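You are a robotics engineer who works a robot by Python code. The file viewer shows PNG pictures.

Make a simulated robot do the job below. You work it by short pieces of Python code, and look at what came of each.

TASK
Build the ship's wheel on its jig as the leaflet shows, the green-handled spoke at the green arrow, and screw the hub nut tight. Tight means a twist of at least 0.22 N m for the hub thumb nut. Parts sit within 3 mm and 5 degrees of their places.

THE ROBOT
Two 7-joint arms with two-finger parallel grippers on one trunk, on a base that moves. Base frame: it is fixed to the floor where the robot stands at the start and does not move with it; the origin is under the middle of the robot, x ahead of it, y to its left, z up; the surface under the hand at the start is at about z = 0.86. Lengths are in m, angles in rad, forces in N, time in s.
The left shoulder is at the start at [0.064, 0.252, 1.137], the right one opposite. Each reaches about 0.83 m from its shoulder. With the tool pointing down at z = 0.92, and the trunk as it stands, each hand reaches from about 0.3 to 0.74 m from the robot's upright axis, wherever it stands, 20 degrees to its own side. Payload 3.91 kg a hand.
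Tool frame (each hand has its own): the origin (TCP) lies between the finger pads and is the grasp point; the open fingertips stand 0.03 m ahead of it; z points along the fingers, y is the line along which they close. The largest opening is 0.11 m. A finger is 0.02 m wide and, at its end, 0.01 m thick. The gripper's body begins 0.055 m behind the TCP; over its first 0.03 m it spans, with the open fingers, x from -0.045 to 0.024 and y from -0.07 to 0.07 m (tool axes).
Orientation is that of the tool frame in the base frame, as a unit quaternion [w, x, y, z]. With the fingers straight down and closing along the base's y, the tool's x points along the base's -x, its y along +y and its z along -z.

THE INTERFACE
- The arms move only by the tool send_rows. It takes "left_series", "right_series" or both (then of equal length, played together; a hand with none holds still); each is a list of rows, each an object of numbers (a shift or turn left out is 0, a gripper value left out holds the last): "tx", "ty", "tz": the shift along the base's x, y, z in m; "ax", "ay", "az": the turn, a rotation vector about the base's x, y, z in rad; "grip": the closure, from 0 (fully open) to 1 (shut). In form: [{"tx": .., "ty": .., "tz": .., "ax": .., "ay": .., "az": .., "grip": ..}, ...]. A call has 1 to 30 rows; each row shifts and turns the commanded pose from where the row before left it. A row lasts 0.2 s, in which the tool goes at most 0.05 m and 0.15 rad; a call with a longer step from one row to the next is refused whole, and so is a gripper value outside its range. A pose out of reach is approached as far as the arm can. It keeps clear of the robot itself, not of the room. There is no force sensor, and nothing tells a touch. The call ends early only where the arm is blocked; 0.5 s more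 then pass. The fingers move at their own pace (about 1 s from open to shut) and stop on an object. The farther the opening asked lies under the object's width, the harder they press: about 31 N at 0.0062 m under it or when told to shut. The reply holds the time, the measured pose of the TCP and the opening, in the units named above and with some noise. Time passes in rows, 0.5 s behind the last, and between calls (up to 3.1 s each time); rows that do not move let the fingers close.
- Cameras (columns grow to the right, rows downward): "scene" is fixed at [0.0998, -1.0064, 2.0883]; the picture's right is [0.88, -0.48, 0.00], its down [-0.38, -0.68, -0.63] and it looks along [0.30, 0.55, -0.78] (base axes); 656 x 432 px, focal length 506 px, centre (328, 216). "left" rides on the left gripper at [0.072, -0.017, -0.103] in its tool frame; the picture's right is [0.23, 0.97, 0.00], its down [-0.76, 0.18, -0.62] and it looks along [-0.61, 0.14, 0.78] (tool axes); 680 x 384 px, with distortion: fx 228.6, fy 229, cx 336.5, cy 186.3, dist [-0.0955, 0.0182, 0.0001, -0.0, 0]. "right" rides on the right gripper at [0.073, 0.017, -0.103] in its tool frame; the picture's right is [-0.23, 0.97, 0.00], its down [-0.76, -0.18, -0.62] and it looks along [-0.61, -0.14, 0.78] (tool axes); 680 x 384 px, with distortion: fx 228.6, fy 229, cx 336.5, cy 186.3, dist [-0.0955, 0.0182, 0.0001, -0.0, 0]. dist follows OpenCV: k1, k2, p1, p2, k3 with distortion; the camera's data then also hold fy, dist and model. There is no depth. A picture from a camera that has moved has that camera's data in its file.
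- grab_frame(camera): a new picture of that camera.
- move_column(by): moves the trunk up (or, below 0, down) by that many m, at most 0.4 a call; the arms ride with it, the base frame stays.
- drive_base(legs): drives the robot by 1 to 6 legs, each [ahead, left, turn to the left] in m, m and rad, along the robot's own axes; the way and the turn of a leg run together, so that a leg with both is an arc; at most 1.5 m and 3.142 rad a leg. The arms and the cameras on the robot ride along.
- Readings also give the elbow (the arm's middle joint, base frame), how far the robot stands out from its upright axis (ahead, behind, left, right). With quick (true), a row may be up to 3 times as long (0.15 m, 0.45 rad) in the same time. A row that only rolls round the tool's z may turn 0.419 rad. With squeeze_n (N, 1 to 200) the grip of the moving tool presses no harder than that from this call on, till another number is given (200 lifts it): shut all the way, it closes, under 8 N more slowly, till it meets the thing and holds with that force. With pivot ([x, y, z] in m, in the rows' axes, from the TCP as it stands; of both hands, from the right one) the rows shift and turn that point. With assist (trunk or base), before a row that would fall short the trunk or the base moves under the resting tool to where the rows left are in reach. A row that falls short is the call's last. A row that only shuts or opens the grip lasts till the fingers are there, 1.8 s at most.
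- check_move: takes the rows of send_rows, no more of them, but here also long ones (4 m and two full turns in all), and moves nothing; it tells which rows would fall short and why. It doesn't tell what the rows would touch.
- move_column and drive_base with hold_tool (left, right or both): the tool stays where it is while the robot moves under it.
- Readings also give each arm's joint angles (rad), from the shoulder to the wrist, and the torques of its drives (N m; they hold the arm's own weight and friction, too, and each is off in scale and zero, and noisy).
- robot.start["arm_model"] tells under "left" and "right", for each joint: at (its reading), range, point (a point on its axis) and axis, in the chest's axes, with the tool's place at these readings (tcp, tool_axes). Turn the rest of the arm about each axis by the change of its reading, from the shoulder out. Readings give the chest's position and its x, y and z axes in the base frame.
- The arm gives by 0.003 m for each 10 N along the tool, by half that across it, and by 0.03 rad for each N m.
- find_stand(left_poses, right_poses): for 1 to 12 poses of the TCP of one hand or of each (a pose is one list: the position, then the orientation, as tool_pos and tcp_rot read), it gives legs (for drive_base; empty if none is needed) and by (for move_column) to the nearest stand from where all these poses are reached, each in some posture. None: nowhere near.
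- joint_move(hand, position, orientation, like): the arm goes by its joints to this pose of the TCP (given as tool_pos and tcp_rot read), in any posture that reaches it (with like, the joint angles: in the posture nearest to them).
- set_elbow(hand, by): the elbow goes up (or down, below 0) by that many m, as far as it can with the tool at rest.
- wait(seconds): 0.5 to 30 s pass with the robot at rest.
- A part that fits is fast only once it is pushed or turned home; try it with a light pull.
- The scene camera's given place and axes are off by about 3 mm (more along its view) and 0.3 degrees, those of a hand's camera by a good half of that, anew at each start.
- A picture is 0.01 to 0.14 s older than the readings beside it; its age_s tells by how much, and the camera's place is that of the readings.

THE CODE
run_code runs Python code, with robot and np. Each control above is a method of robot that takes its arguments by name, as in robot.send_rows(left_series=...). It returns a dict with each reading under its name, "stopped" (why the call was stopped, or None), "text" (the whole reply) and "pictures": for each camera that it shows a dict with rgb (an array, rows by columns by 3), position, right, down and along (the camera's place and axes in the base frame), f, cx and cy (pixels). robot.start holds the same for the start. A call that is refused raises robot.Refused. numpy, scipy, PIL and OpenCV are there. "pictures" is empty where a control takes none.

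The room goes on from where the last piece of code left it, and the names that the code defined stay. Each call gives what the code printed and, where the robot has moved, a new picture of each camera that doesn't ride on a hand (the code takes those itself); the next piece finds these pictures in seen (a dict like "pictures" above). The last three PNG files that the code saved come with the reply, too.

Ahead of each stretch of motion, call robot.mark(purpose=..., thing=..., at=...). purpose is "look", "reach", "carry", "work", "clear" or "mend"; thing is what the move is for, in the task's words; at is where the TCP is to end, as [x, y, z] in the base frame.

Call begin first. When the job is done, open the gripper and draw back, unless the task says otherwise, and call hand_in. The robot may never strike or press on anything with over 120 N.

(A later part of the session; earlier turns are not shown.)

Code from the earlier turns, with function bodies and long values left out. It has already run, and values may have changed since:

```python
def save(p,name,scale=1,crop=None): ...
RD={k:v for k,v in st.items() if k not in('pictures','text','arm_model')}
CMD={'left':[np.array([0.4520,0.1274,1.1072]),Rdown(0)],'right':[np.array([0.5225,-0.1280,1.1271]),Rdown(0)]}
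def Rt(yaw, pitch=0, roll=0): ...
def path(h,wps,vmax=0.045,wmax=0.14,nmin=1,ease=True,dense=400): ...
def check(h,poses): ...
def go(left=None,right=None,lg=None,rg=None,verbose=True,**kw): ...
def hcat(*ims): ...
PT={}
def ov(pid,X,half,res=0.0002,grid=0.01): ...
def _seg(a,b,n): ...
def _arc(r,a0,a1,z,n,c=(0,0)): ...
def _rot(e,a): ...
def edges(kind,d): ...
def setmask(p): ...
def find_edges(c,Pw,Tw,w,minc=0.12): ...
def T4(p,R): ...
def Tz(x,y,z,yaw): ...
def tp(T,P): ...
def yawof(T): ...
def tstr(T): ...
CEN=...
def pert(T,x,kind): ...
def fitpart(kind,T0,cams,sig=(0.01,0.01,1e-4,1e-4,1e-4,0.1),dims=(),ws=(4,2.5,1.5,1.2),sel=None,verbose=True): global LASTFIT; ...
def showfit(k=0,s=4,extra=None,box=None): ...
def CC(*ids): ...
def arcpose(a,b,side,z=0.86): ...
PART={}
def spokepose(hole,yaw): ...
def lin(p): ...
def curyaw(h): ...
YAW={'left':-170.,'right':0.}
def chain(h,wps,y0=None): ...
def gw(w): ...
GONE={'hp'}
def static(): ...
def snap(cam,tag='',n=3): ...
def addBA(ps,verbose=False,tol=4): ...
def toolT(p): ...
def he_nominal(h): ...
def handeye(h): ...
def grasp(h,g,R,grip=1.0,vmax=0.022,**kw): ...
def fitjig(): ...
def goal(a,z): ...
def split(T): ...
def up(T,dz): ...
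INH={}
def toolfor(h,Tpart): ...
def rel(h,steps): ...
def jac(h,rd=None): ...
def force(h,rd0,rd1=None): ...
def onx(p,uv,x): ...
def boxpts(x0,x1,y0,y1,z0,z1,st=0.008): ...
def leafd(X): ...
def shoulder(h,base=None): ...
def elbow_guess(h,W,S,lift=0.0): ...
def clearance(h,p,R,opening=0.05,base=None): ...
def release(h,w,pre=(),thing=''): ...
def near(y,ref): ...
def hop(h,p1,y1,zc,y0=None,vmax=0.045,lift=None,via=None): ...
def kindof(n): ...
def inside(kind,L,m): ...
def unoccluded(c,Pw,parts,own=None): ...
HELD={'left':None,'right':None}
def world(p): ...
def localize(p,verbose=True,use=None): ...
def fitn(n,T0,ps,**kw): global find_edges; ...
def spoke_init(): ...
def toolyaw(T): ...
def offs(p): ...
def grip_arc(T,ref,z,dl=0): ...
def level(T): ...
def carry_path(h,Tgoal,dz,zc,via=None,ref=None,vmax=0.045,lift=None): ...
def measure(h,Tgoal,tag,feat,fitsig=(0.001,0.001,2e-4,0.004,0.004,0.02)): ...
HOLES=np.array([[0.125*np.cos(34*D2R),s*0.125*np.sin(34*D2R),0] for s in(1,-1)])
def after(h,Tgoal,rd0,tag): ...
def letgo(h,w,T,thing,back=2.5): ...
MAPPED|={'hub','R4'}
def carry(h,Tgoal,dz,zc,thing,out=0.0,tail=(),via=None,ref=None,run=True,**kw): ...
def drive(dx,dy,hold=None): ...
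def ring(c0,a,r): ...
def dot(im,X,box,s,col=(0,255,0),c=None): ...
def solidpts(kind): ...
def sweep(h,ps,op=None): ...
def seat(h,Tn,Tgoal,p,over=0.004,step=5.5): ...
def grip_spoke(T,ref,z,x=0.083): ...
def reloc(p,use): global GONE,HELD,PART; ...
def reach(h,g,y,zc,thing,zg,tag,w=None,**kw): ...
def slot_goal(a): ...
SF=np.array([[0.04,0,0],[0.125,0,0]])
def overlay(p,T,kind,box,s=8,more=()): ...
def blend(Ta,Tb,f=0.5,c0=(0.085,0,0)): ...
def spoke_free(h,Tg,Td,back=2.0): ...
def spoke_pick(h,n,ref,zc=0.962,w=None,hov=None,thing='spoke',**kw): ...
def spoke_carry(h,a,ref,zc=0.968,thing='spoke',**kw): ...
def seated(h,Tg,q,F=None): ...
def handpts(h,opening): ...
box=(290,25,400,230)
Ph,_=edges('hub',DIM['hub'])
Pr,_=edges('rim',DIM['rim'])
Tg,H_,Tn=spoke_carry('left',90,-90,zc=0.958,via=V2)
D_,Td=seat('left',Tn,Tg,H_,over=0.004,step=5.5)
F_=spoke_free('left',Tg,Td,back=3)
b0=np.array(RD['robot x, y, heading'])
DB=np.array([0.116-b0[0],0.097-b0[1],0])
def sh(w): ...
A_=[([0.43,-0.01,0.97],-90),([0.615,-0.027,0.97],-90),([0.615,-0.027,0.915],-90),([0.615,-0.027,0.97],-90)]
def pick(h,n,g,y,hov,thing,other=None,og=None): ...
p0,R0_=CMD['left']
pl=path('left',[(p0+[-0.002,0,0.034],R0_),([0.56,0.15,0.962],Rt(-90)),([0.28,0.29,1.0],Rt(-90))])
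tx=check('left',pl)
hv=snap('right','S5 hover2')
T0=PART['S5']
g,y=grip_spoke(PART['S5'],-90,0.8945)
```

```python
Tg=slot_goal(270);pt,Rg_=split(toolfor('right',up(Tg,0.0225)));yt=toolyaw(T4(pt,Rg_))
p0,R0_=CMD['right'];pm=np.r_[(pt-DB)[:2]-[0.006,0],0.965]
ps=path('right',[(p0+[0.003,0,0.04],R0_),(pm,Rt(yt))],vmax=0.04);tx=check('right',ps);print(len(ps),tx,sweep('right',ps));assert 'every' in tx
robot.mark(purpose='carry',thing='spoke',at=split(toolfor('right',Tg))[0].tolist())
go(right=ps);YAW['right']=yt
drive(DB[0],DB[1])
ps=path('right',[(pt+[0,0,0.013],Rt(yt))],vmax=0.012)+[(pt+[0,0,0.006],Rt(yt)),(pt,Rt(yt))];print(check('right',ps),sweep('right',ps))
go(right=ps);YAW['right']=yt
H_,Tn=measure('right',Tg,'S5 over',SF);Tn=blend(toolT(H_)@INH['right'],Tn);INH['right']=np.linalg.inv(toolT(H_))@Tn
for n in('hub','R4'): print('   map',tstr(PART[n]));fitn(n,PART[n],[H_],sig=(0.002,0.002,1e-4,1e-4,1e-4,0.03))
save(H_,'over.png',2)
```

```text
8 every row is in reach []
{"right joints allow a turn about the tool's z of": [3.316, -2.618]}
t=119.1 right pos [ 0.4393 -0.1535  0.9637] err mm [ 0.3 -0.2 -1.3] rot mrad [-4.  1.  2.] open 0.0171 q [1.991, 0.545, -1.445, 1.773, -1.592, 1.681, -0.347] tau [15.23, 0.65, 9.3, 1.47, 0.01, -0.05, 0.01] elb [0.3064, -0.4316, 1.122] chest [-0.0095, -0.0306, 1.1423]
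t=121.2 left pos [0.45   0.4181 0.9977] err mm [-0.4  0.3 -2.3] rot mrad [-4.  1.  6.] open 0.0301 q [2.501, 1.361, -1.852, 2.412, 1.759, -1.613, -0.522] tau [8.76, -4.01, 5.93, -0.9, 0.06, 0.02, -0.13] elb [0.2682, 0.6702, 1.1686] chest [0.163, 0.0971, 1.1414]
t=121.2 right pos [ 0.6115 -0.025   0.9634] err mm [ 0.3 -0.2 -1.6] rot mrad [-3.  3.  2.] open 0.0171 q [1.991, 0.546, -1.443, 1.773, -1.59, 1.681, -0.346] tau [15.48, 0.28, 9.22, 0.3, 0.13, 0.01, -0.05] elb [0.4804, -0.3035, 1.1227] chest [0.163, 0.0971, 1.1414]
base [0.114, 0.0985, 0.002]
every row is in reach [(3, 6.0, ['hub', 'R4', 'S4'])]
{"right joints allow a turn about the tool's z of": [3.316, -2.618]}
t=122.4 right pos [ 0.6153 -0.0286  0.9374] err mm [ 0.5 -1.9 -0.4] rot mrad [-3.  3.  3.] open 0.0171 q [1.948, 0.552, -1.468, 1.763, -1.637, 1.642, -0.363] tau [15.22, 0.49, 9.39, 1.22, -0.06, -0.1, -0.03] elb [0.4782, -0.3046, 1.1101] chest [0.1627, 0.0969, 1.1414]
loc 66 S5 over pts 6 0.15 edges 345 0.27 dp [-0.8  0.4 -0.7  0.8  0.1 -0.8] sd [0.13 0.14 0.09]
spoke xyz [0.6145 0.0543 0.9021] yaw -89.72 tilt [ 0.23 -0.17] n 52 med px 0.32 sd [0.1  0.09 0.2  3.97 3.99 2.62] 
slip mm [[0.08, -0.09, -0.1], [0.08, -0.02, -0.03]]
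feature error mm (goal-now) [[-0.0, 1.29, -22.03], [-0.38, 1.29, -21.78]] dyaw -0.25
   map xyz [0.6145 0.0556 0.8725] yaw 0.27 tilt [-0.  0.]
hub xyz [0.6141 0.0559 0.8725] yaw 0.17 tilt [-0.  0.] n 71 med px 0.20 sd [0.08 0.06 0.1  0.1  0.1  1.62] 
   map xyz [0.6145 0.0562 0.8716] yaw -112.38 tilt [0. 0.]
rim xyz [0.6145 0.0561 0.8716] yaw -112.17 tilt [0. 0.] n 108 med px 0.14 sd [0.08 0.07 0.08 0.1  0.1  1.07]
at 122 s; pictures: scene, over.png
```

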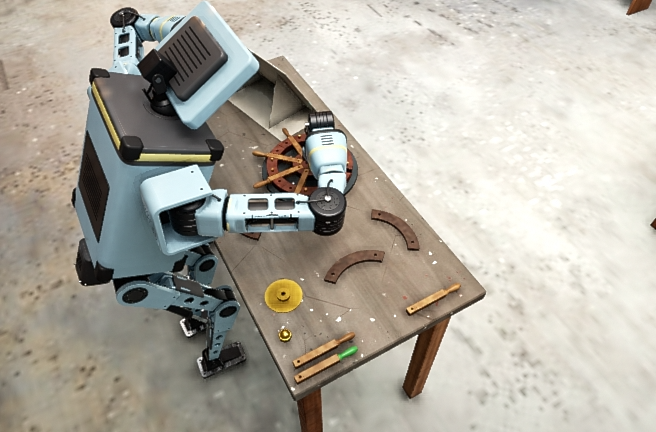

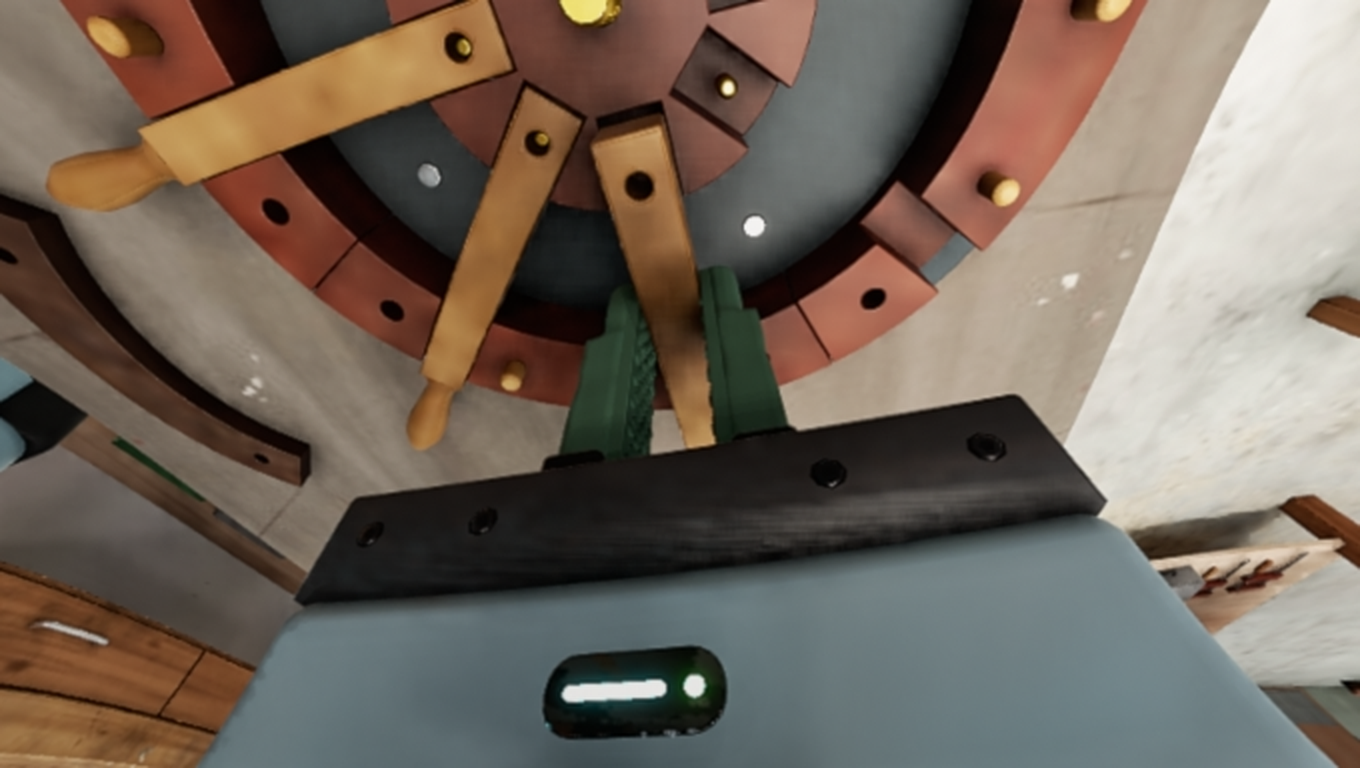

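```python
def refresh(p,names,nmin=40):
    for n in names:
        T=fitn(n,PART[n],[p],sig=(0.0006,0.0006,1e-4,1e-4,1e-4,0.006),ws=(2,1.3),verbose=False);k=LASTFIT[2][0][2].sum()
        F=HOLES if n[0]=='R' else np.array([[0.04,0,0],[-0.04,0,0]])
        print('refresh',n,k,np.round((tp(T,F)-tp(PART[n],F))[:,:2]*1000,2).tolist())
        if k>=nmin: PART[n]=T
refresh(H_,['hub','R4','R3']);Tg=slot_goal(270)
D_,Td=seat('right',Tn,Tg,H_,over=0.004,step=5.5);seated('right',Tg,D_)
F_=spoke_free('right',Tg,Td,back=3)
save(F_,'down.png',1.5)
```

```text
refresh hub 71 [[-0.35, 0.27], [-0.35, 0.43]]
refresh R4 99 [[0.51, 0.06], [0.32, -0.41]]
refresh R3 96 [[0.22, 0.02], [-0.03, 0.12]]
shift [ -0.18   1.68 -21.87] dyaw 0.41
{"right joints allow a turn about the tool's z of": [3.316, -2.618]}
t=124.1 right pos [ 0.6135 -0.0265  0.9118] err mm [-1.1 -1.5 -0.1] rot mrad [-0.  6.  1.] open 0.0171 q [1.908, 0.546, -1.491, 1.758, -1.677, 1.606, -0.37] tau [14.58, -0.21, 8.81, 1.03, -0.24, -0.32, -0.15] elb [0.4826, -0.3006, 1.0945] chest [0.1627, 0.0966, 1.1411]
wrench [ 1.9   1.96 -2.33 -0.23  0.11  0.12]
loc 67 S5 down pts 6 0.16 edges 371 0.29 dp [ 0.1 -0.7 -0.1  0.   1.3 -0.5] sd [0.1  0.11 0.07]
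spoke xyz [0.6144 0.0567 0.8789] yaw -90.45 tilt [ 0.73 -1.  ] n 32 med px 0.19 sd [ 0.35  0.24  0.86 18.28 19.42  7.39] 
by hand pose, now-goal mm [[-0.6, 0.4, -3.5], [-0.7, 0.4, -3.9]]  by fit [[-0.2, 0.8, -1.8], [-1.8, 0.8, -3.3]]
Traceback (most recent call last):
  File "code68", line 9, in <module>
    D_,Td=seat('right',Tn,Tg,H_,over=0.004,step=5.5);seated('right',Tg,D_)
                                                     ~~~~~~^^^^^^^^^^^^^^^
  File "code59", line 3, in seated
    F=SF if F is None else F;e=(tp(toolT(q)@INH[h],F)-tp(Tg,F))*1000;save(q,'down.png',1.5);assert np.abs(e).max()<1.6,'not down'
                                                                                                   ^^^^^^^^^^^^^^^^^^^
AssertionError: not down
at 124 s; pictures: scene, down.png
```

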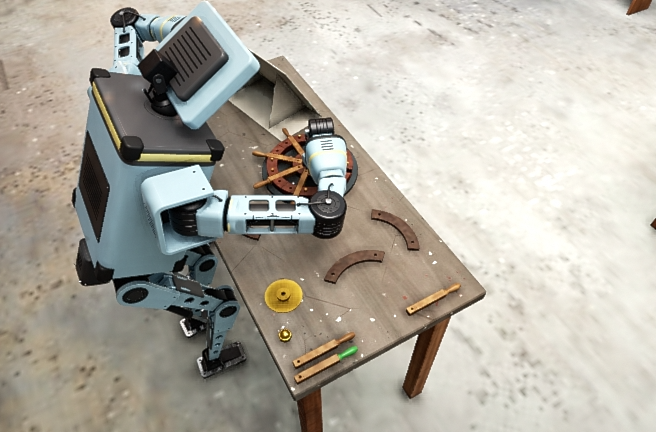

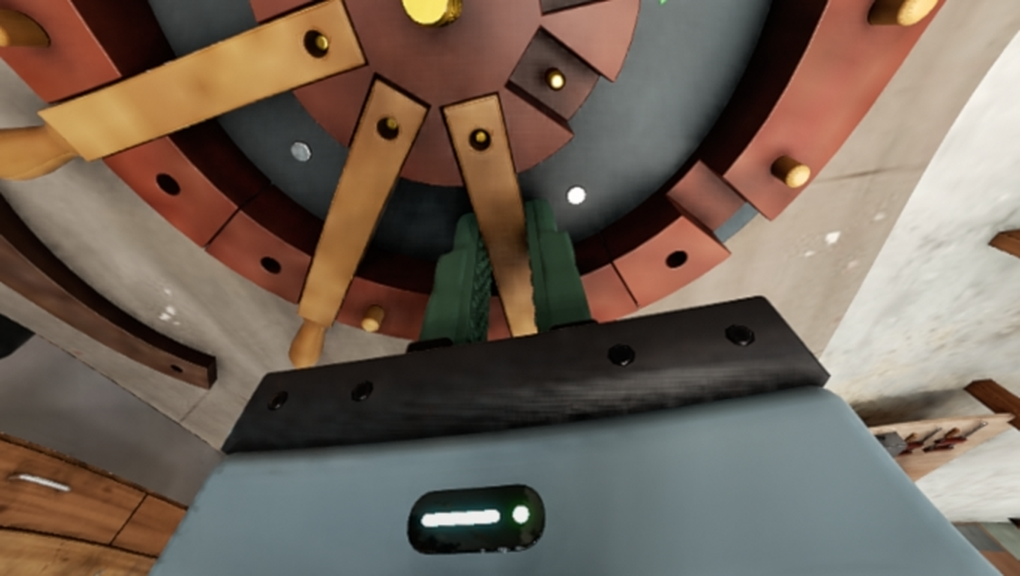

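```python
T_=fitn('S5',Tg,[D_],sig=(0.001,0.001,3e-3,0.03,0.01,0.02),ws=(4,3,2,1.3));print(np.round((tp(T_,SF)-tp(Tg,SF))*1000,1))
box=(270,50,380,230)
save(hcat(overlay(D_,Tg,'spoke',box,7,[(tp(PART['hub'],Ph),(0,255,255)),(tp(PART['R4'],Pr),(0,255,255))]),overlay(H_,Tn,'spoke',box,7)),'a.png')
```

```text
spoke xyz [0.6143 0.0563 0.8789] yaw -89.69 tilt [0.02 1.18] n 50 med px 0.16 sd [ 0.23  0.15  1.1  22.87  9.9   4.95] 
[[ 0.3  0.4 -0.3]
 [-0.3  0.4  1.5]]
at 124 s; pictures: a.png
```

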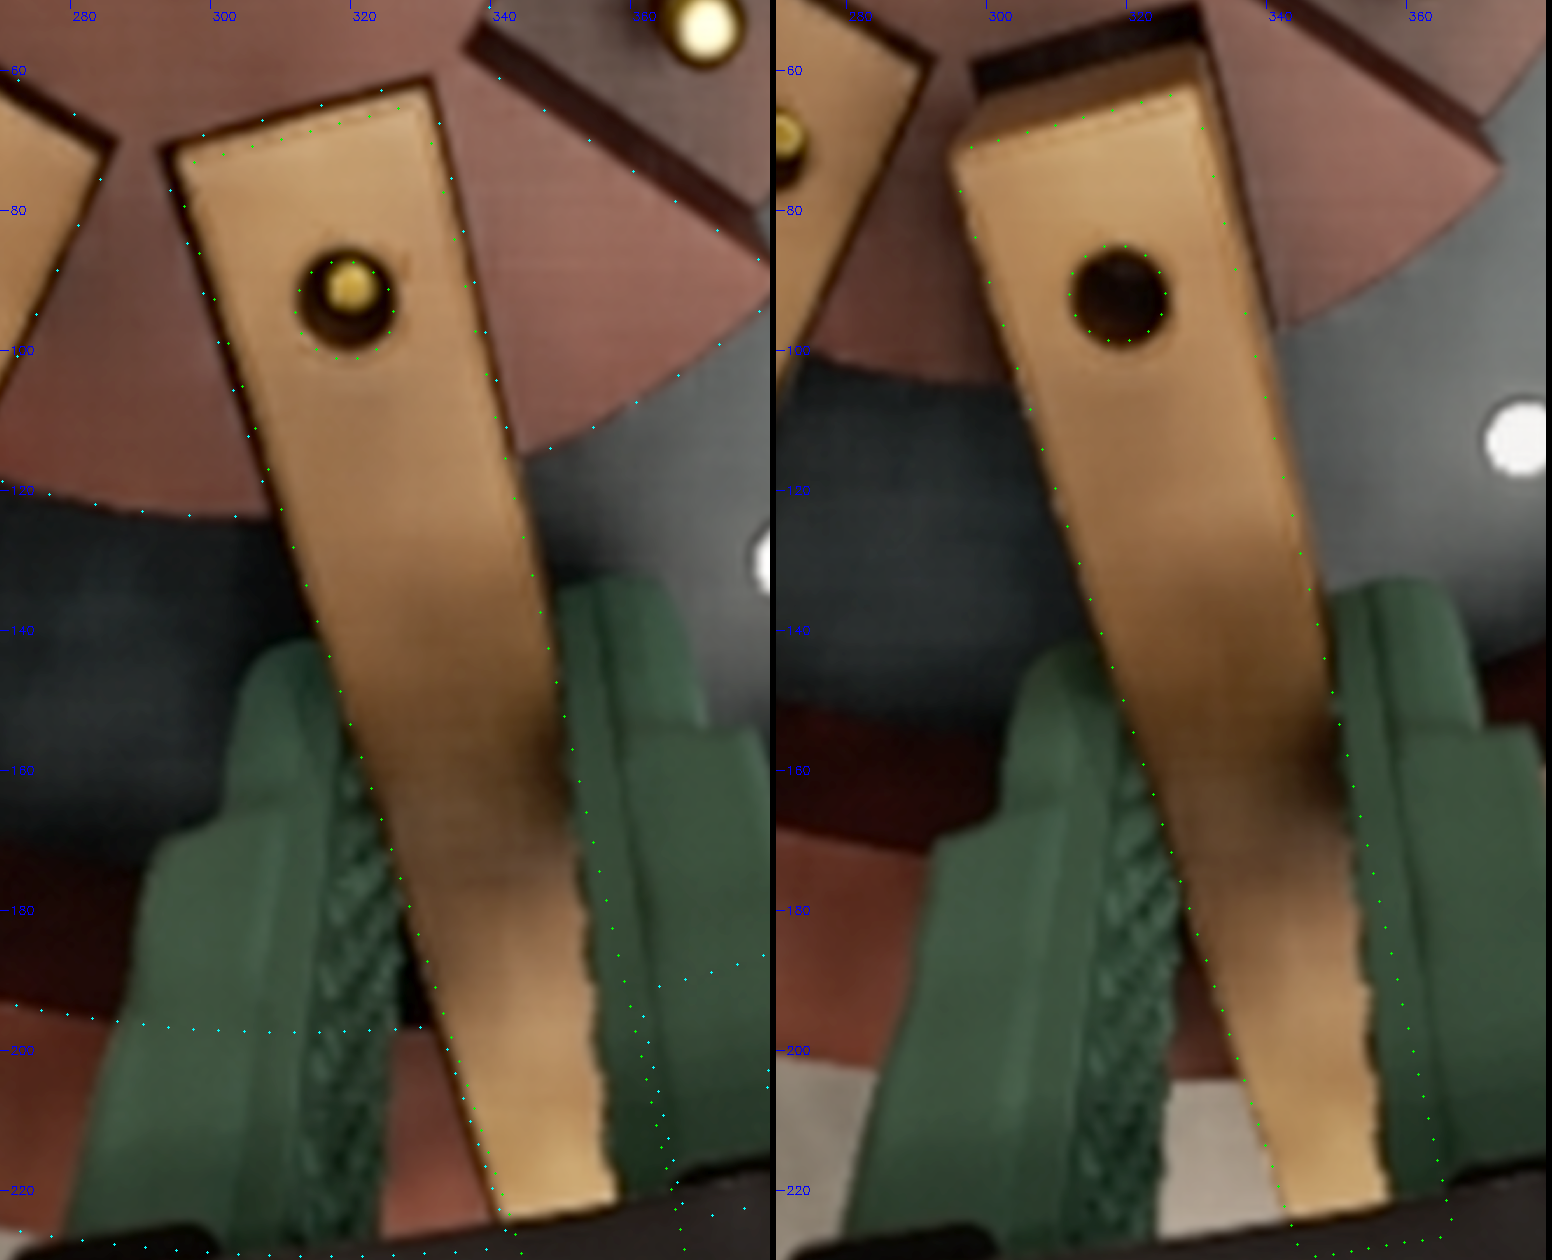

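```python
F_=spoke_free('right',Tg,T_,back=0.5);save(overlay(F_,Tg,'spoke',box,5,[(tp(PART['hub'],Ph),(0,255,255)),(tp(PART['R4'],Pr),(0,255,255))]),'a.png')
PART['S5']=Tg
g,y=grip_spoke(PART['S6'],-180,0.925)
hv=reach('right',g,y,0.965,'spoke',0.8945,'S6 hover',w=0.027)
print(tstr(PART['S6']));fitn('S6',PART['S6'],[hv],ws=(6,4,2.5,1.5,1.2));print(tstr(PART['S7']));fitn('S7',PART['S7'],[hv],ws=(6,4,2.5,1.5,1.2));print(offs(hv))
save(hv,'hov.png',1.5)
```

```text
{"right joints allow a turn about the tool's z of": [3.316, -2.618]}
t=124.7 right pos [ 0.6157 -0.0261  0.9124] err mm [ 1.1 -1.1 -0. ] rot mrad [-0.  6.  1.] open 0.0299 q [1.908, 0.545, -1.489, 1.752, -1.677, 1.606, -0.374] tau [15.97, 0.23, 9.21, 1.35, 0.04, 0.0, -0.05] elb [0.4796, -0.3036, 1.0976] chest [0.1627, 0.0969, 1.1414]
loc 68 S5 free pts 6 0.15 edges 378 0.30 dp [-0.7 -0.4 -1.2  1.  -0.9 -1.6] sd [0.1  0.11 0.07]
spoke xyz [0.6143 0.0563 0.8792] yaw -89.85 tilt [-0.11  0.  ] n 72 med px 0.20 sd [0.09 0.12 0.54 1.   9.79 1.51] 
free, now-goal [[0.2, 0.4, -0.8], [-0.6, 0.3, -0.8]]
16 every row is in reach [(0, 6.0, ['S5'])] {'hand': 0.161, 'wrist': 0.224, 'fore': 0.285}
{"right joints allow a turn about the tool's z of": [3.142, -2.793]}
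t=128.3 right pos [ 0.3196 -0.5261  0.9258] err mm [ 0.9 -0.   0.8] rot mrad [8. 4. 7.] open 0.0272 q [1.909, 2.152, -1.564, 1.995, -1.541, 1.449, -0.162] tau [-1.49, 2.09, 9.05, 0.36, -0.09, -0.05, 0.03] elb [0.0243, -0.4489, 1.1525] chest [0.1635, 0.0959, 1.1423]
loc 69 S6 hover pts 3 0.08 edges 0 0.00 dp [ 1.3 -0.8  0.3 -0.1 -0.5 -0.7] sd [0.26 0.24 0.24]
xyz [ 0.2357 -0.5259  0.8596] yaw -0.07 tilt [0. 0.]
spoke xyz [ 0.2361 -0.5264  0.8596] yaw -0.04 tilt [0. 0.] n 94 med px 0.20 sd [0.1  0.06 0.09 0.1  0.1  1.69] 
xyz [ 0.2211 -0.5624  0.8595] yaw -0.13 tilt [0. 0.]
spoke xyz [ 0.2215 -0.5625  0.8595] yaw -0.35 tilt [0. 0.] n 50 med px 0.25 sd [0.13 0.2  0.1  0.1  0.1  4.62] 
(array([ 0.0036, -0.0013,  0.0007]), array([0.0057, 0.006 , 0.0067]))
at 128 s; pictures: scene, a.png, hov.png
```

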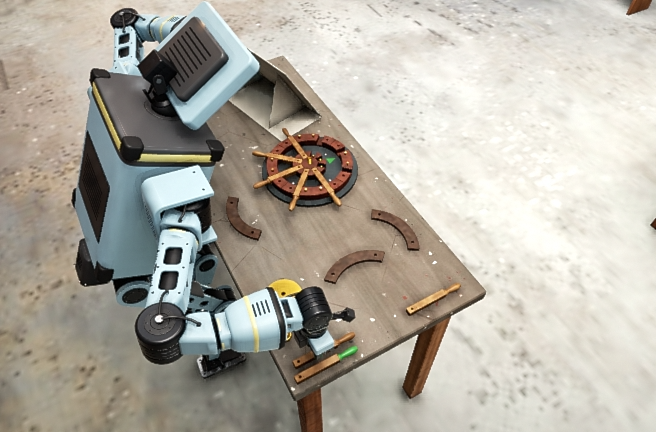

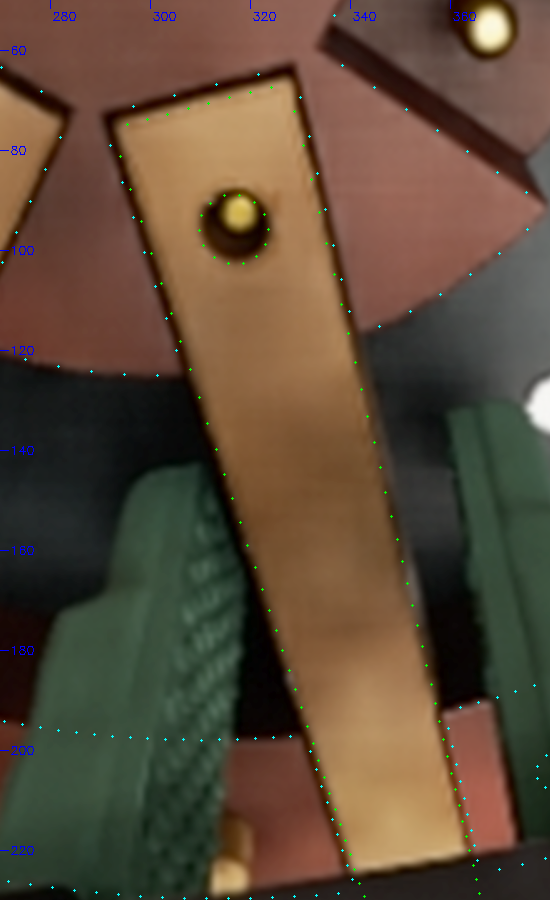

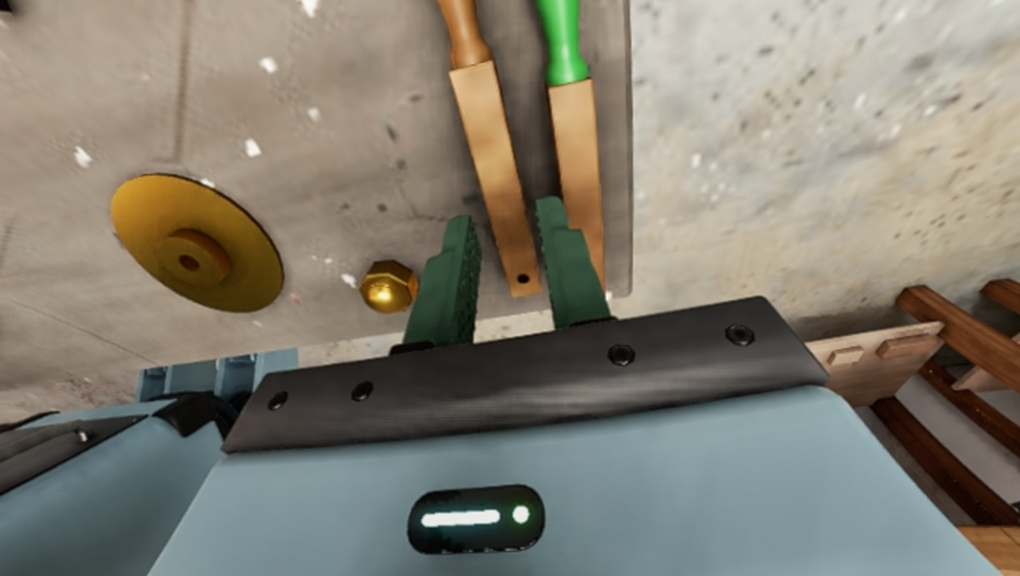

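```python
Q_=spoke_pick('right','S6',-180,hov=hv);im1=showfit(0,3)
Tg,H_,Tn=spoke_carry('right',315,-225);save(hcat(im1,showfit(0,3)),'a.png')
refresh(H_,['hub','R4','R3']);Tg=slot_goal(315);print(np.round((tp(Tg,SF)-tp(Tn,SF))*1000,2))
```

```text
spoke xyz [ 0.2361 -0.5264  0.8596] yaw -0.04 tilt [0. 0.] n 94 med px 0.20 sd [0.1  0.06 0.09 0.1  0.1  1.69] 
moved 0.5 mm
offset [ 3.6 -1.3  0.7] [5.7 6.  6.7]
{"right joints allow a turn about the tool's z of": [3.142, -2.793]}
t=129.8 right pos [ 0.3177 -0.5239  0.8933] err mm [ 2.2  1.3 -0.8] rot mrad [6. 8. 3.] open 0.0169 q [1.927, 2.145, -1.684, 1.997, -1.595, 1.363, -0.145] tau [-1.31, 1.77, 8.81, 0.42, 0.02, -0.06, -0.04] elb [0.0238, -0.4522, 1.151] chest [0.1621, 0.0962, 1.1449]
loc 70 S6 held pts 1 0.07 edges 0 0.00 dp [-0.9 -0.5  0.1 -0.1  0.3  0.3] sd [0.38 0.48 0.49]
spoke xyz [ 0.2351 -0.5233  0.859 ] yaw -0.66 tilt [-0.03  0.01] n 54 med px 0.19 sd [0.08 0.08 0.23 2.   1.93 1.87] 
before xyz [ 0.2361 -0.5264  0.8596] yaw -0.04 tilt [0. 0.]
grip point in tool [ 2.67  0.23 16.12] xyz [-0.0822 -0.0001  0.0348] yaw 0.31 tilt [-0.44 -0.3 ] tool xyz [ 0.3176 -0.5241  0.8932] yaw -0.35 tilt [-0.41  0.29]
19 yaw -224.7 [ 0.6726 -0.0022  0.9366] every row is in reach {'hand': 0.178, 'wrist': 0.196, 'fore': 0.249} reach 0.516
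[(18, 6.0, ['hub', 'R3', 'S5'])]
19 yaw -224.7 [ 0.6726 -0.0022  0.9366] every row is in reach {'hand': 0.178, 'wrist': 0.196, 'fore': 0.249} reach 0.516
{"right joints allow a turn about the tool's z of": [1.222, -4.712]}
t=134.0 right pos [ 0.6733 -0.0029  0.9365] err mm [ 0.7 -0.7 -0.1] rot mrad [ 2. -1.  4.] open 0.0169 q [1.95, 0.401, -1.442, 1.477, -1.67, 1.653, 1.845] tau [17.01, 0.49, 8.98, 1.98, -0.03, -0.09, -0.05] elb [0.4984, -0.2591, 1.1047] chest [0.1636, 0.0959, 1.1406]
loc 71 S6 over pts 6 0.16 edges 313 0.25 dp [ 0.2  0.4 -0.1  0.8 -0.8 -0.5] sd [0.12 0.14 0.15]
spoke xyz [0.6146 0.0542 0.9019] yaw -44.83 tilt [-0.16  0.53] n 57 med px 0.10 sd [0.06 0.08 0.16 3.6  3.54 1.42] 
slip mm [[0.05, -0.07, 0.17], [0.05, -0.1, 0.07]]
feature error mm (goal-now) [[-0.49, 1.71, -22.27], [-0.63, 1.56, -23.0]] dyaw -0.13
refresh hub 12 [[0.16, 0.05], [0.16, 0.12]]
refresh R4 101 [[0.13, -0.14], [0.07, -0.28]]
refresh R3 145 [[0.05, -0.01], [-0.15, 0.08]]
[[ -0.45   1.71 -22.36]
 [ -0.62   1.54 -23.04]]
at 134 s; pictures: scene, hov.png, over.png, a.png
```

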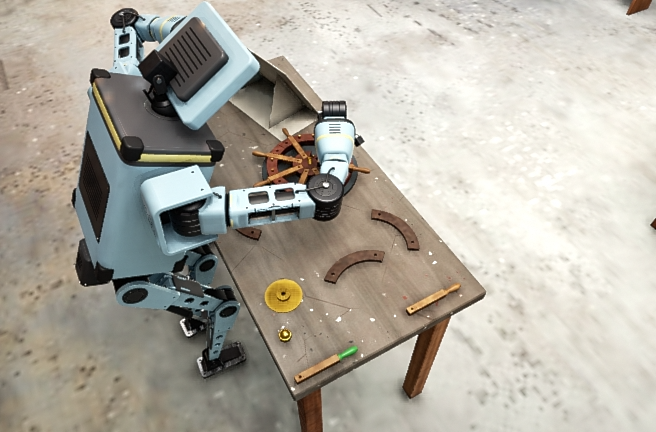

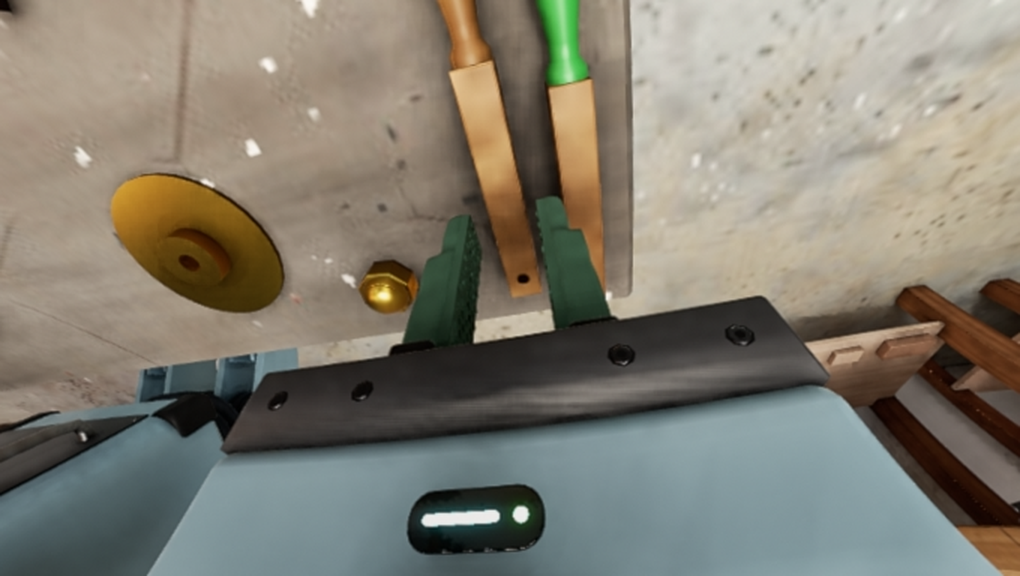

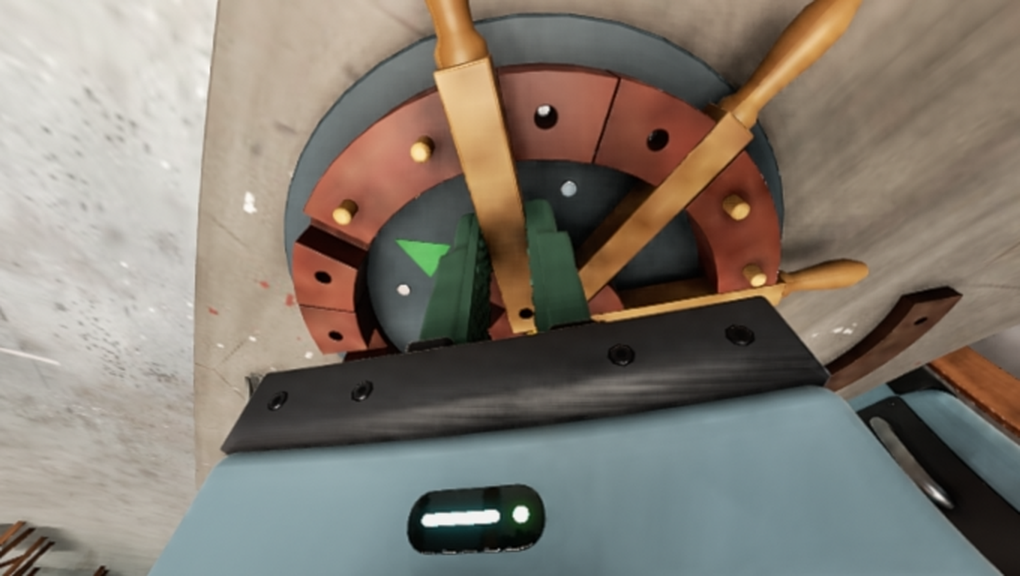

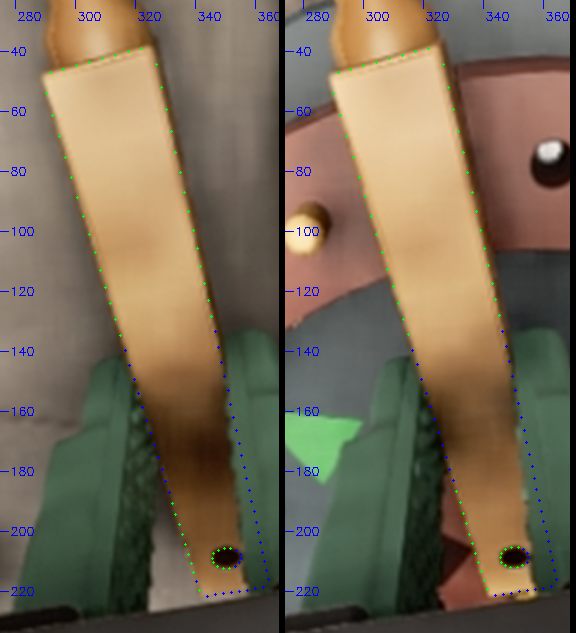

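```python
D_,Td=seat('right',Tn,Tg,H_,over=0.004,step=5.5);seated('right',Tg,D_)
F_=spoke_free('right',Tg,Td,back=3);PART['S6']=Tg
save(overlay(F_,Tg,'spoke',(270,25,380,230),5,[(tp(PART['hub'],Ph),(0,255,255)),(tp(PART['R3'],Pr),(0,255,255))]),'a.png')
```

```text
shift [ -0.54   1.63 -22.7 ] dyaw -0.16
{"right joints allow a turn about the tool's z of": [1.222, -4.712]}
t=135.7 right pos [ 0.6719 -0.002   0.9136] err mm [-0.2 -1.4  3.7] rot mrad [ 9.  5. -0.] open 0.0173 q [1.909, 0.396, -1.456, 1.463, -1.695, 1.616, 1.841] tau [13.95, -1.31, 6.8, 2.43, -0.14, -0.52, -0.01] elb [0.4964, -0.2566, 1.095] chest [0.1617, 0.0959, 1.1402]
wrench [-0.18  3.93 -7.08 -0.42 -0.33 -0.04]
loc 72 S6 down pts 6 0.08 edges 251 0.21 dp [ 0.2 -0.7 -0.4  0.3  0.1 -0.2] sd [0.09 0.12 0.13]
spoke xyz [0.6146 0.0564 0.8791] yaw -44.98 tilt [ 0.09 -0.07] n 37 med px 0.08 sd [ 0.08  0.13  0.54 16.19 14.25  1.88] 
by hand pose, now-goal mm [[0.4, 0.3, -1.3], [0.3, 0.2, -1.4]]  by fit [[0.3, 0.4, -1.0], [0.4, 0.5, -1.1]]
{"right joints allow a turn about the tool's z of": [1.222, -4.712]}
t=136.4 right pos [ 0.6715 -0.0003  0.9124] err mm [-0.6  0.3 -0.5] rot mrad [ 2. -1. -2.] open 0.03 q [1.911, 0.396, -1.457, 1.471, -1.702, 1.614, 1.85] tau [17.16, 0.53, 8.75, 2.05, -0.09, -0.07, 0.04] elb [0.4964, -0.2566, 1.095] chest [0.1621, 0.0962, 1.1401]
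loc 73 S6 free pts 6 0.11 edges 279 0.22 dp [ 0.5  0.5 -0.4  0.2  0.5 -1.2] sd [0.08 0.11 0.12]
spoke xyz [0.6147 0.0563 0.8792] yaw -45.07 tilt [ 0.14 -0.  ] n 72 med px 0.11 sd [0.06 0.08 0.29 1.   7.08 1.22] 
free, now-goal [[0.4, 0.3, -0.9], [0.4, 0.2, -1.0]]
at 136 s; pictures: scene, down.png, a.png
```

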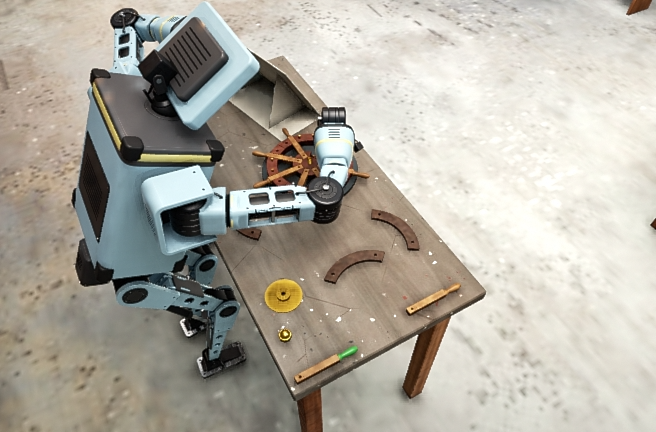

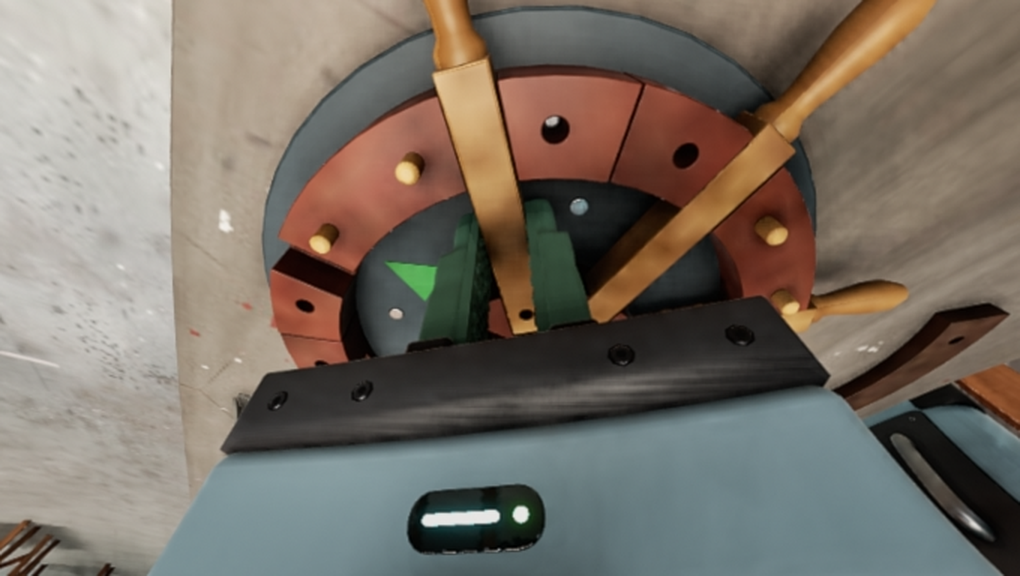

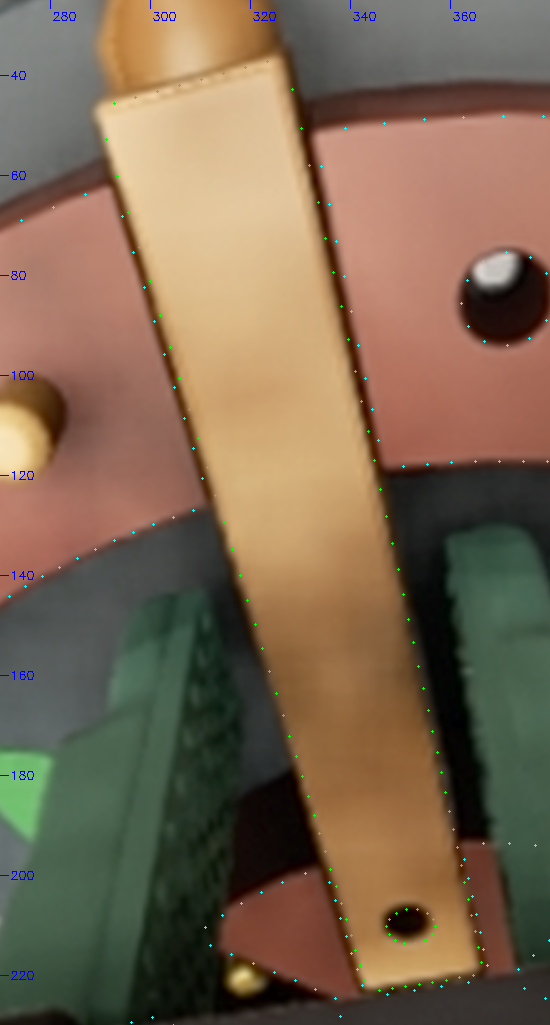

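```python
Q_=spoke_pick('right','S7',-180,zc=0.965,thing='green-handled spoke')
Tg,H_,Tn=spoke_carry('right',0,-180,thing='green-handled spoke')
refresh(H_,['hub','R2','R3']);Tg=slot_goal(0);print(np.round((tp(Tg,SF)-tp(Tn,SF))*1000,2))
```

```text
18 every row is in reach [(0, 6.0, ['S6'])] {'hand': 0.179, 'wrist': 0.197, 'fore': 0.251}
{"right joints allow a turn about the tool's z of": [3.316, -2.618]}
t=140.3 right pos [ 0.3047 -0.5633  0.924 ] err mm [ 0.6 -0.7 -1. ] rot mrad [ 4. -2.  4.] open 0.03 q [1.923, 2.164, -1.59, 1.876, -1.539, 1.438, -0.29] tau [-2.13, 2.33, 9.19, 0.1, -0.1, -0.13, -0.04] elb [0.0191, -0.451, 1.1531] chest [0.1628, 0.097, 1.1439]
loc 74 S7 hover pts 2 0.08 edges 0 0.00 dp [ 0.3  0.1 -1.  -0.  -0.3  0.3] sd [0.29 0.26 0.33]
spoke xyz [ 0.2214 -0.5629  0.8595] yaw -0.23 tilt [0. 0.] n 90 med px 0.21 sd [0.1  0.06 0.09 0.1  0.1  1.64] 
moved 0.8 mm
offset [ 2.2 -1.5 -0.9] [ 3.4 -3.   4.3]
{"right joints allow a turn about the tool's z of": [3.142, -2.618]}
t=141.8 right pos [ 0.3035 -0.5632  0.8933] err mm [ 1.3 -1.4 -1.6] rot mrad [ 4. -2.  0.] open 0.017 q [1.911, 2.152, -1.674, 1.869, -1.56, 1.347, -0.278] tau [-1.06, 1.33, 8.87, -0.03, 0.03, -0.07, 0.02] elb [0.0226, -0.4512, 1.1564] chest [0.1629, 0.097, 1.1439]
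loc 75 S7 held pts 1 0.05 edges 0 0.00 dp [ 0.8  0.5  0.2  0.2 -0.2 -0.3] sd [0.35 0.55 0.47]
spoke xyz [ 0.2212 -0.563   0.8595] yaw -0.40 tilt [0.02 0.  ] n 54 med px 0.19 sd [0.09 0.08 0.2  2.   1.91 1.77] 
before xyz [ 0.2214 -0.5629  0.8595] yaw -0.23 tilt [0. 0.]
grip point in tool [ 1.55  0.15 16.99] xyz [-0.0835  0.0003  0.0348] yaw -0.09 tilt [ 0.1  -0.17] tool xyz [ 0.3046 -0.5635  0.8944] yaw -0.50 tilt [0.09 0.16]
21 yaw -180.2 [0.6976 0.056  0.9375] every row is in reach {'hand': 0.132, 'wrist': 0.146, 'fore': 0.19} reach 0.558
[(20, 6.0, ['hub', 'R3', 'S6'])]
21 yaw -180.2 [0.6976 0.056  0.9375] every row is in reach {'hand': 0.132, 'wrist': 0.146, 'fore': 0.19} reach 0.558
{"right joints allow a turn about the tool's z of": [1.92, -4.014]}
t=146.4 right pos [0.6973 0.0558 0.9361] err mm [-0.3 -0.2 -1.4] rot mrad [2. 2. 4.] open 0.017 q [1.963, 0.197, -1.45, 1.227, -1.681, 1.641, 1.023] tau [17.96, 0.51, 8.29, 1.89, -0.08, -0.08, 0.04] elb [0.5129, -0.1921, 1.1072] chest [0.1634, 0.0965, 1.14]
loc 76 S7 over pts 7 0.14 edges 302 0.24 dp [ 0.3  0.6 -0.2  0.8  0.1  0.6] sd [0.11 0.13 0.11]
spoke xyz [0.6145 0.0561 0.9016] yaw 0.16 tilt [0.31 0.08] n 53 med px 0.19 sd [0.1  0.07 0.17 3.98 3.24 1.64] 
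slip mm [[0.04, -0.1, -0.05], [0.04, -0.07, 0.02]]
feature error mm (goal-now) [[-0.35, -0.23, -21.42], [-0.35, -0.66, -20.96]] dyaw -0.29
refresh hub 8 [[0.08, 0.14], [0.08, 0.2]]
refresh R2 120 [[-0.12, -0.08], [-0.03, 0.13]]
refresh R3 137 [[-0.21, -0.05], [0.0, -0.14]]
[[ -0.33  -0.18 -21.39]
 [ -0.32  -0.66 -20.97]]
at 146 s; pictures: scene, hov.png, over.png
```

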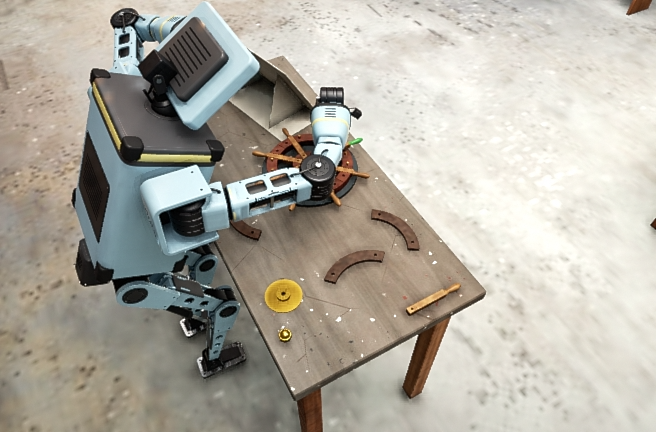

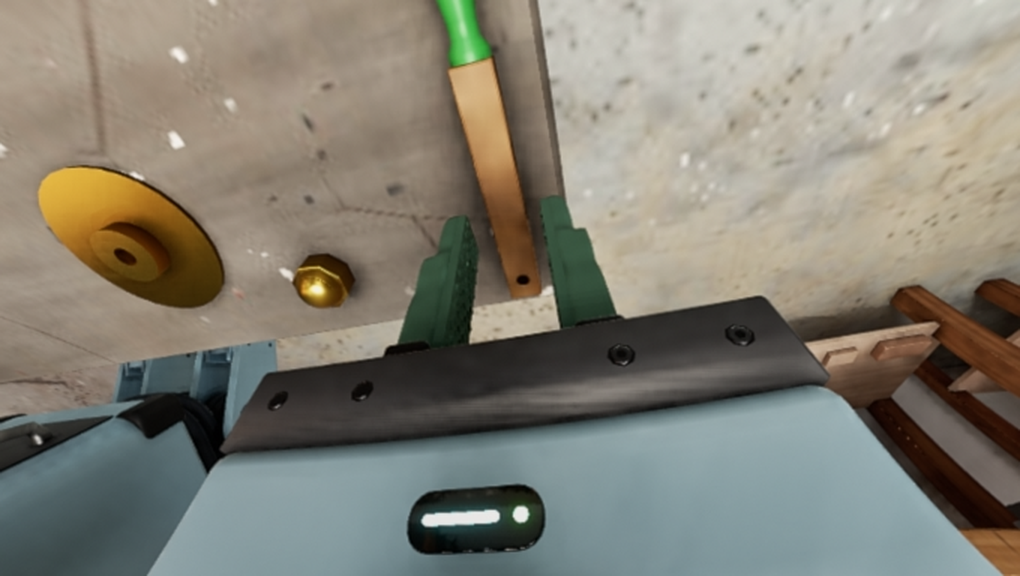

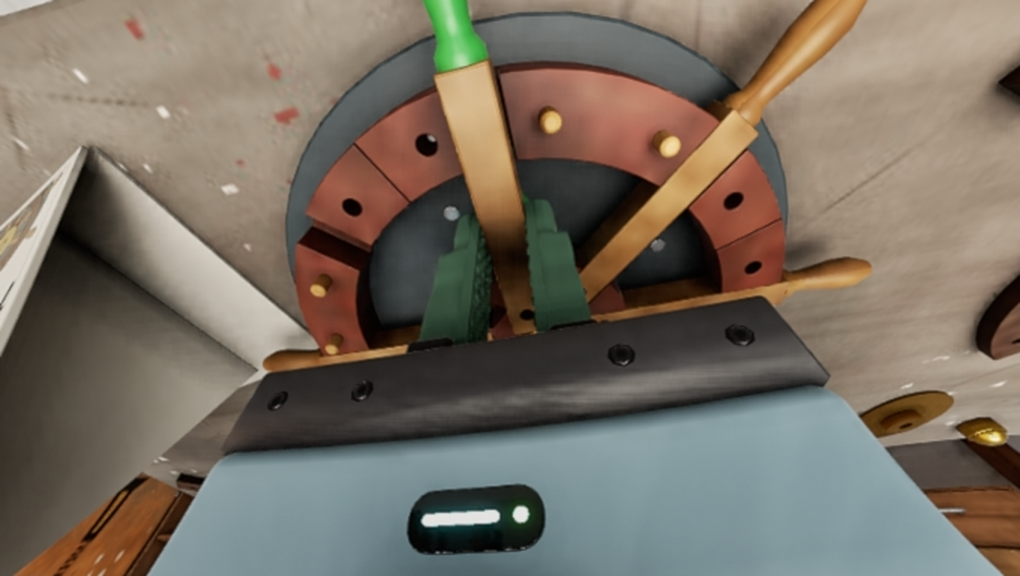

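```python
D_,Td=seat('right',Tn,Tg,H_,over=0.0045,step=5.5);seated('right',Tg,D_)
F_=spoke_free('right',Tg,Td,back=3);PART['S7']=Tg
save(overlay(F_,Tg,'spoke',(270,25,380,230),5,[(tp(PART['hub'],Ph),(0,255,255)),(tp(PART['R3'],Pr),(0,255,255))]),'a.png')
PART['S8']=spokepose(PT['S8h'],-0.1)
Q_=spoke_pick('right','S8',-180,zc=0.965)
Tg,H_,Tn=spoke_carry('right',45,-135)
refresh(H_,['hub','R2','R3']);Tg=slot_goal(45);print(np.round((tp(Tg,SF)-tp(Tn,SF))*1000,2))
```

```text
shift [ -0.32  -0.42 -21.18] dyaw -0.33
{"right joints allow a turn about the tool's z of": [1.92, -4.014]}
t=148.1 right pos [0.6961 0.0556 0.9121] err mm [-1.2  0.   0.3] rot mrad [ 2. -0. -0.] open 0.0173 q [1.929, 0.197, -1.468, 1.222, -1.703, 1.606, 1.028] tau [17.24, -0.21, 8.11, 1.67, 0.09, -0.01, -0.05] elb [0.5105, -0.1909, 1.0952] chest [0.1632, 0.0964, 1.1398]
wrench [ 2.83  2.38 -0.98 -0.42  0.72  0.09]
loc 77 S7 down pts 4 0.14 edges 274 0.21 dp [ 0.5  0.9  0.4 -2.1  1.4  0.8] sd [0.09 0.11 0.12]
spoke xyz [0.6145 0.0563 0.8794] yaw -0.26 tilt [ 0.48 -0.22] n 54 med px 0.10 sd [ 0.1   0.07  0.36 19.01  6.76  1.58] 
by hand pose, now-goal mm [[0.5, 0.1, -2.5], [0.5, -0.1, -2.9]]  by fit [[0.3, 0.1, -1.0], [0.3, -0.0, -1.7]]
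Traceback (most recent call last):
  File "code74", line 2, in <module>
    D_,Td=seat('right',Tn,Tg,H_,over=0.0045,step=5.5);seated('right',Tg,D_)
                                                      ~~~~~~^^^^^^^^^^^^^^^
  File "code59", line 3, in seated
    F=SF if F is None else F;e=(tp(toolT(q)@INH[h],F)-tp(Tg,F))*1000;save(q,'down.png',1.5);assert np.abs(e).max()<1.6,'not down'
                                                                                                   ^^^^^^^^^^^^^^^^^^^
AssertionError: not down
at 148 s; pictures: scene, down.png
```

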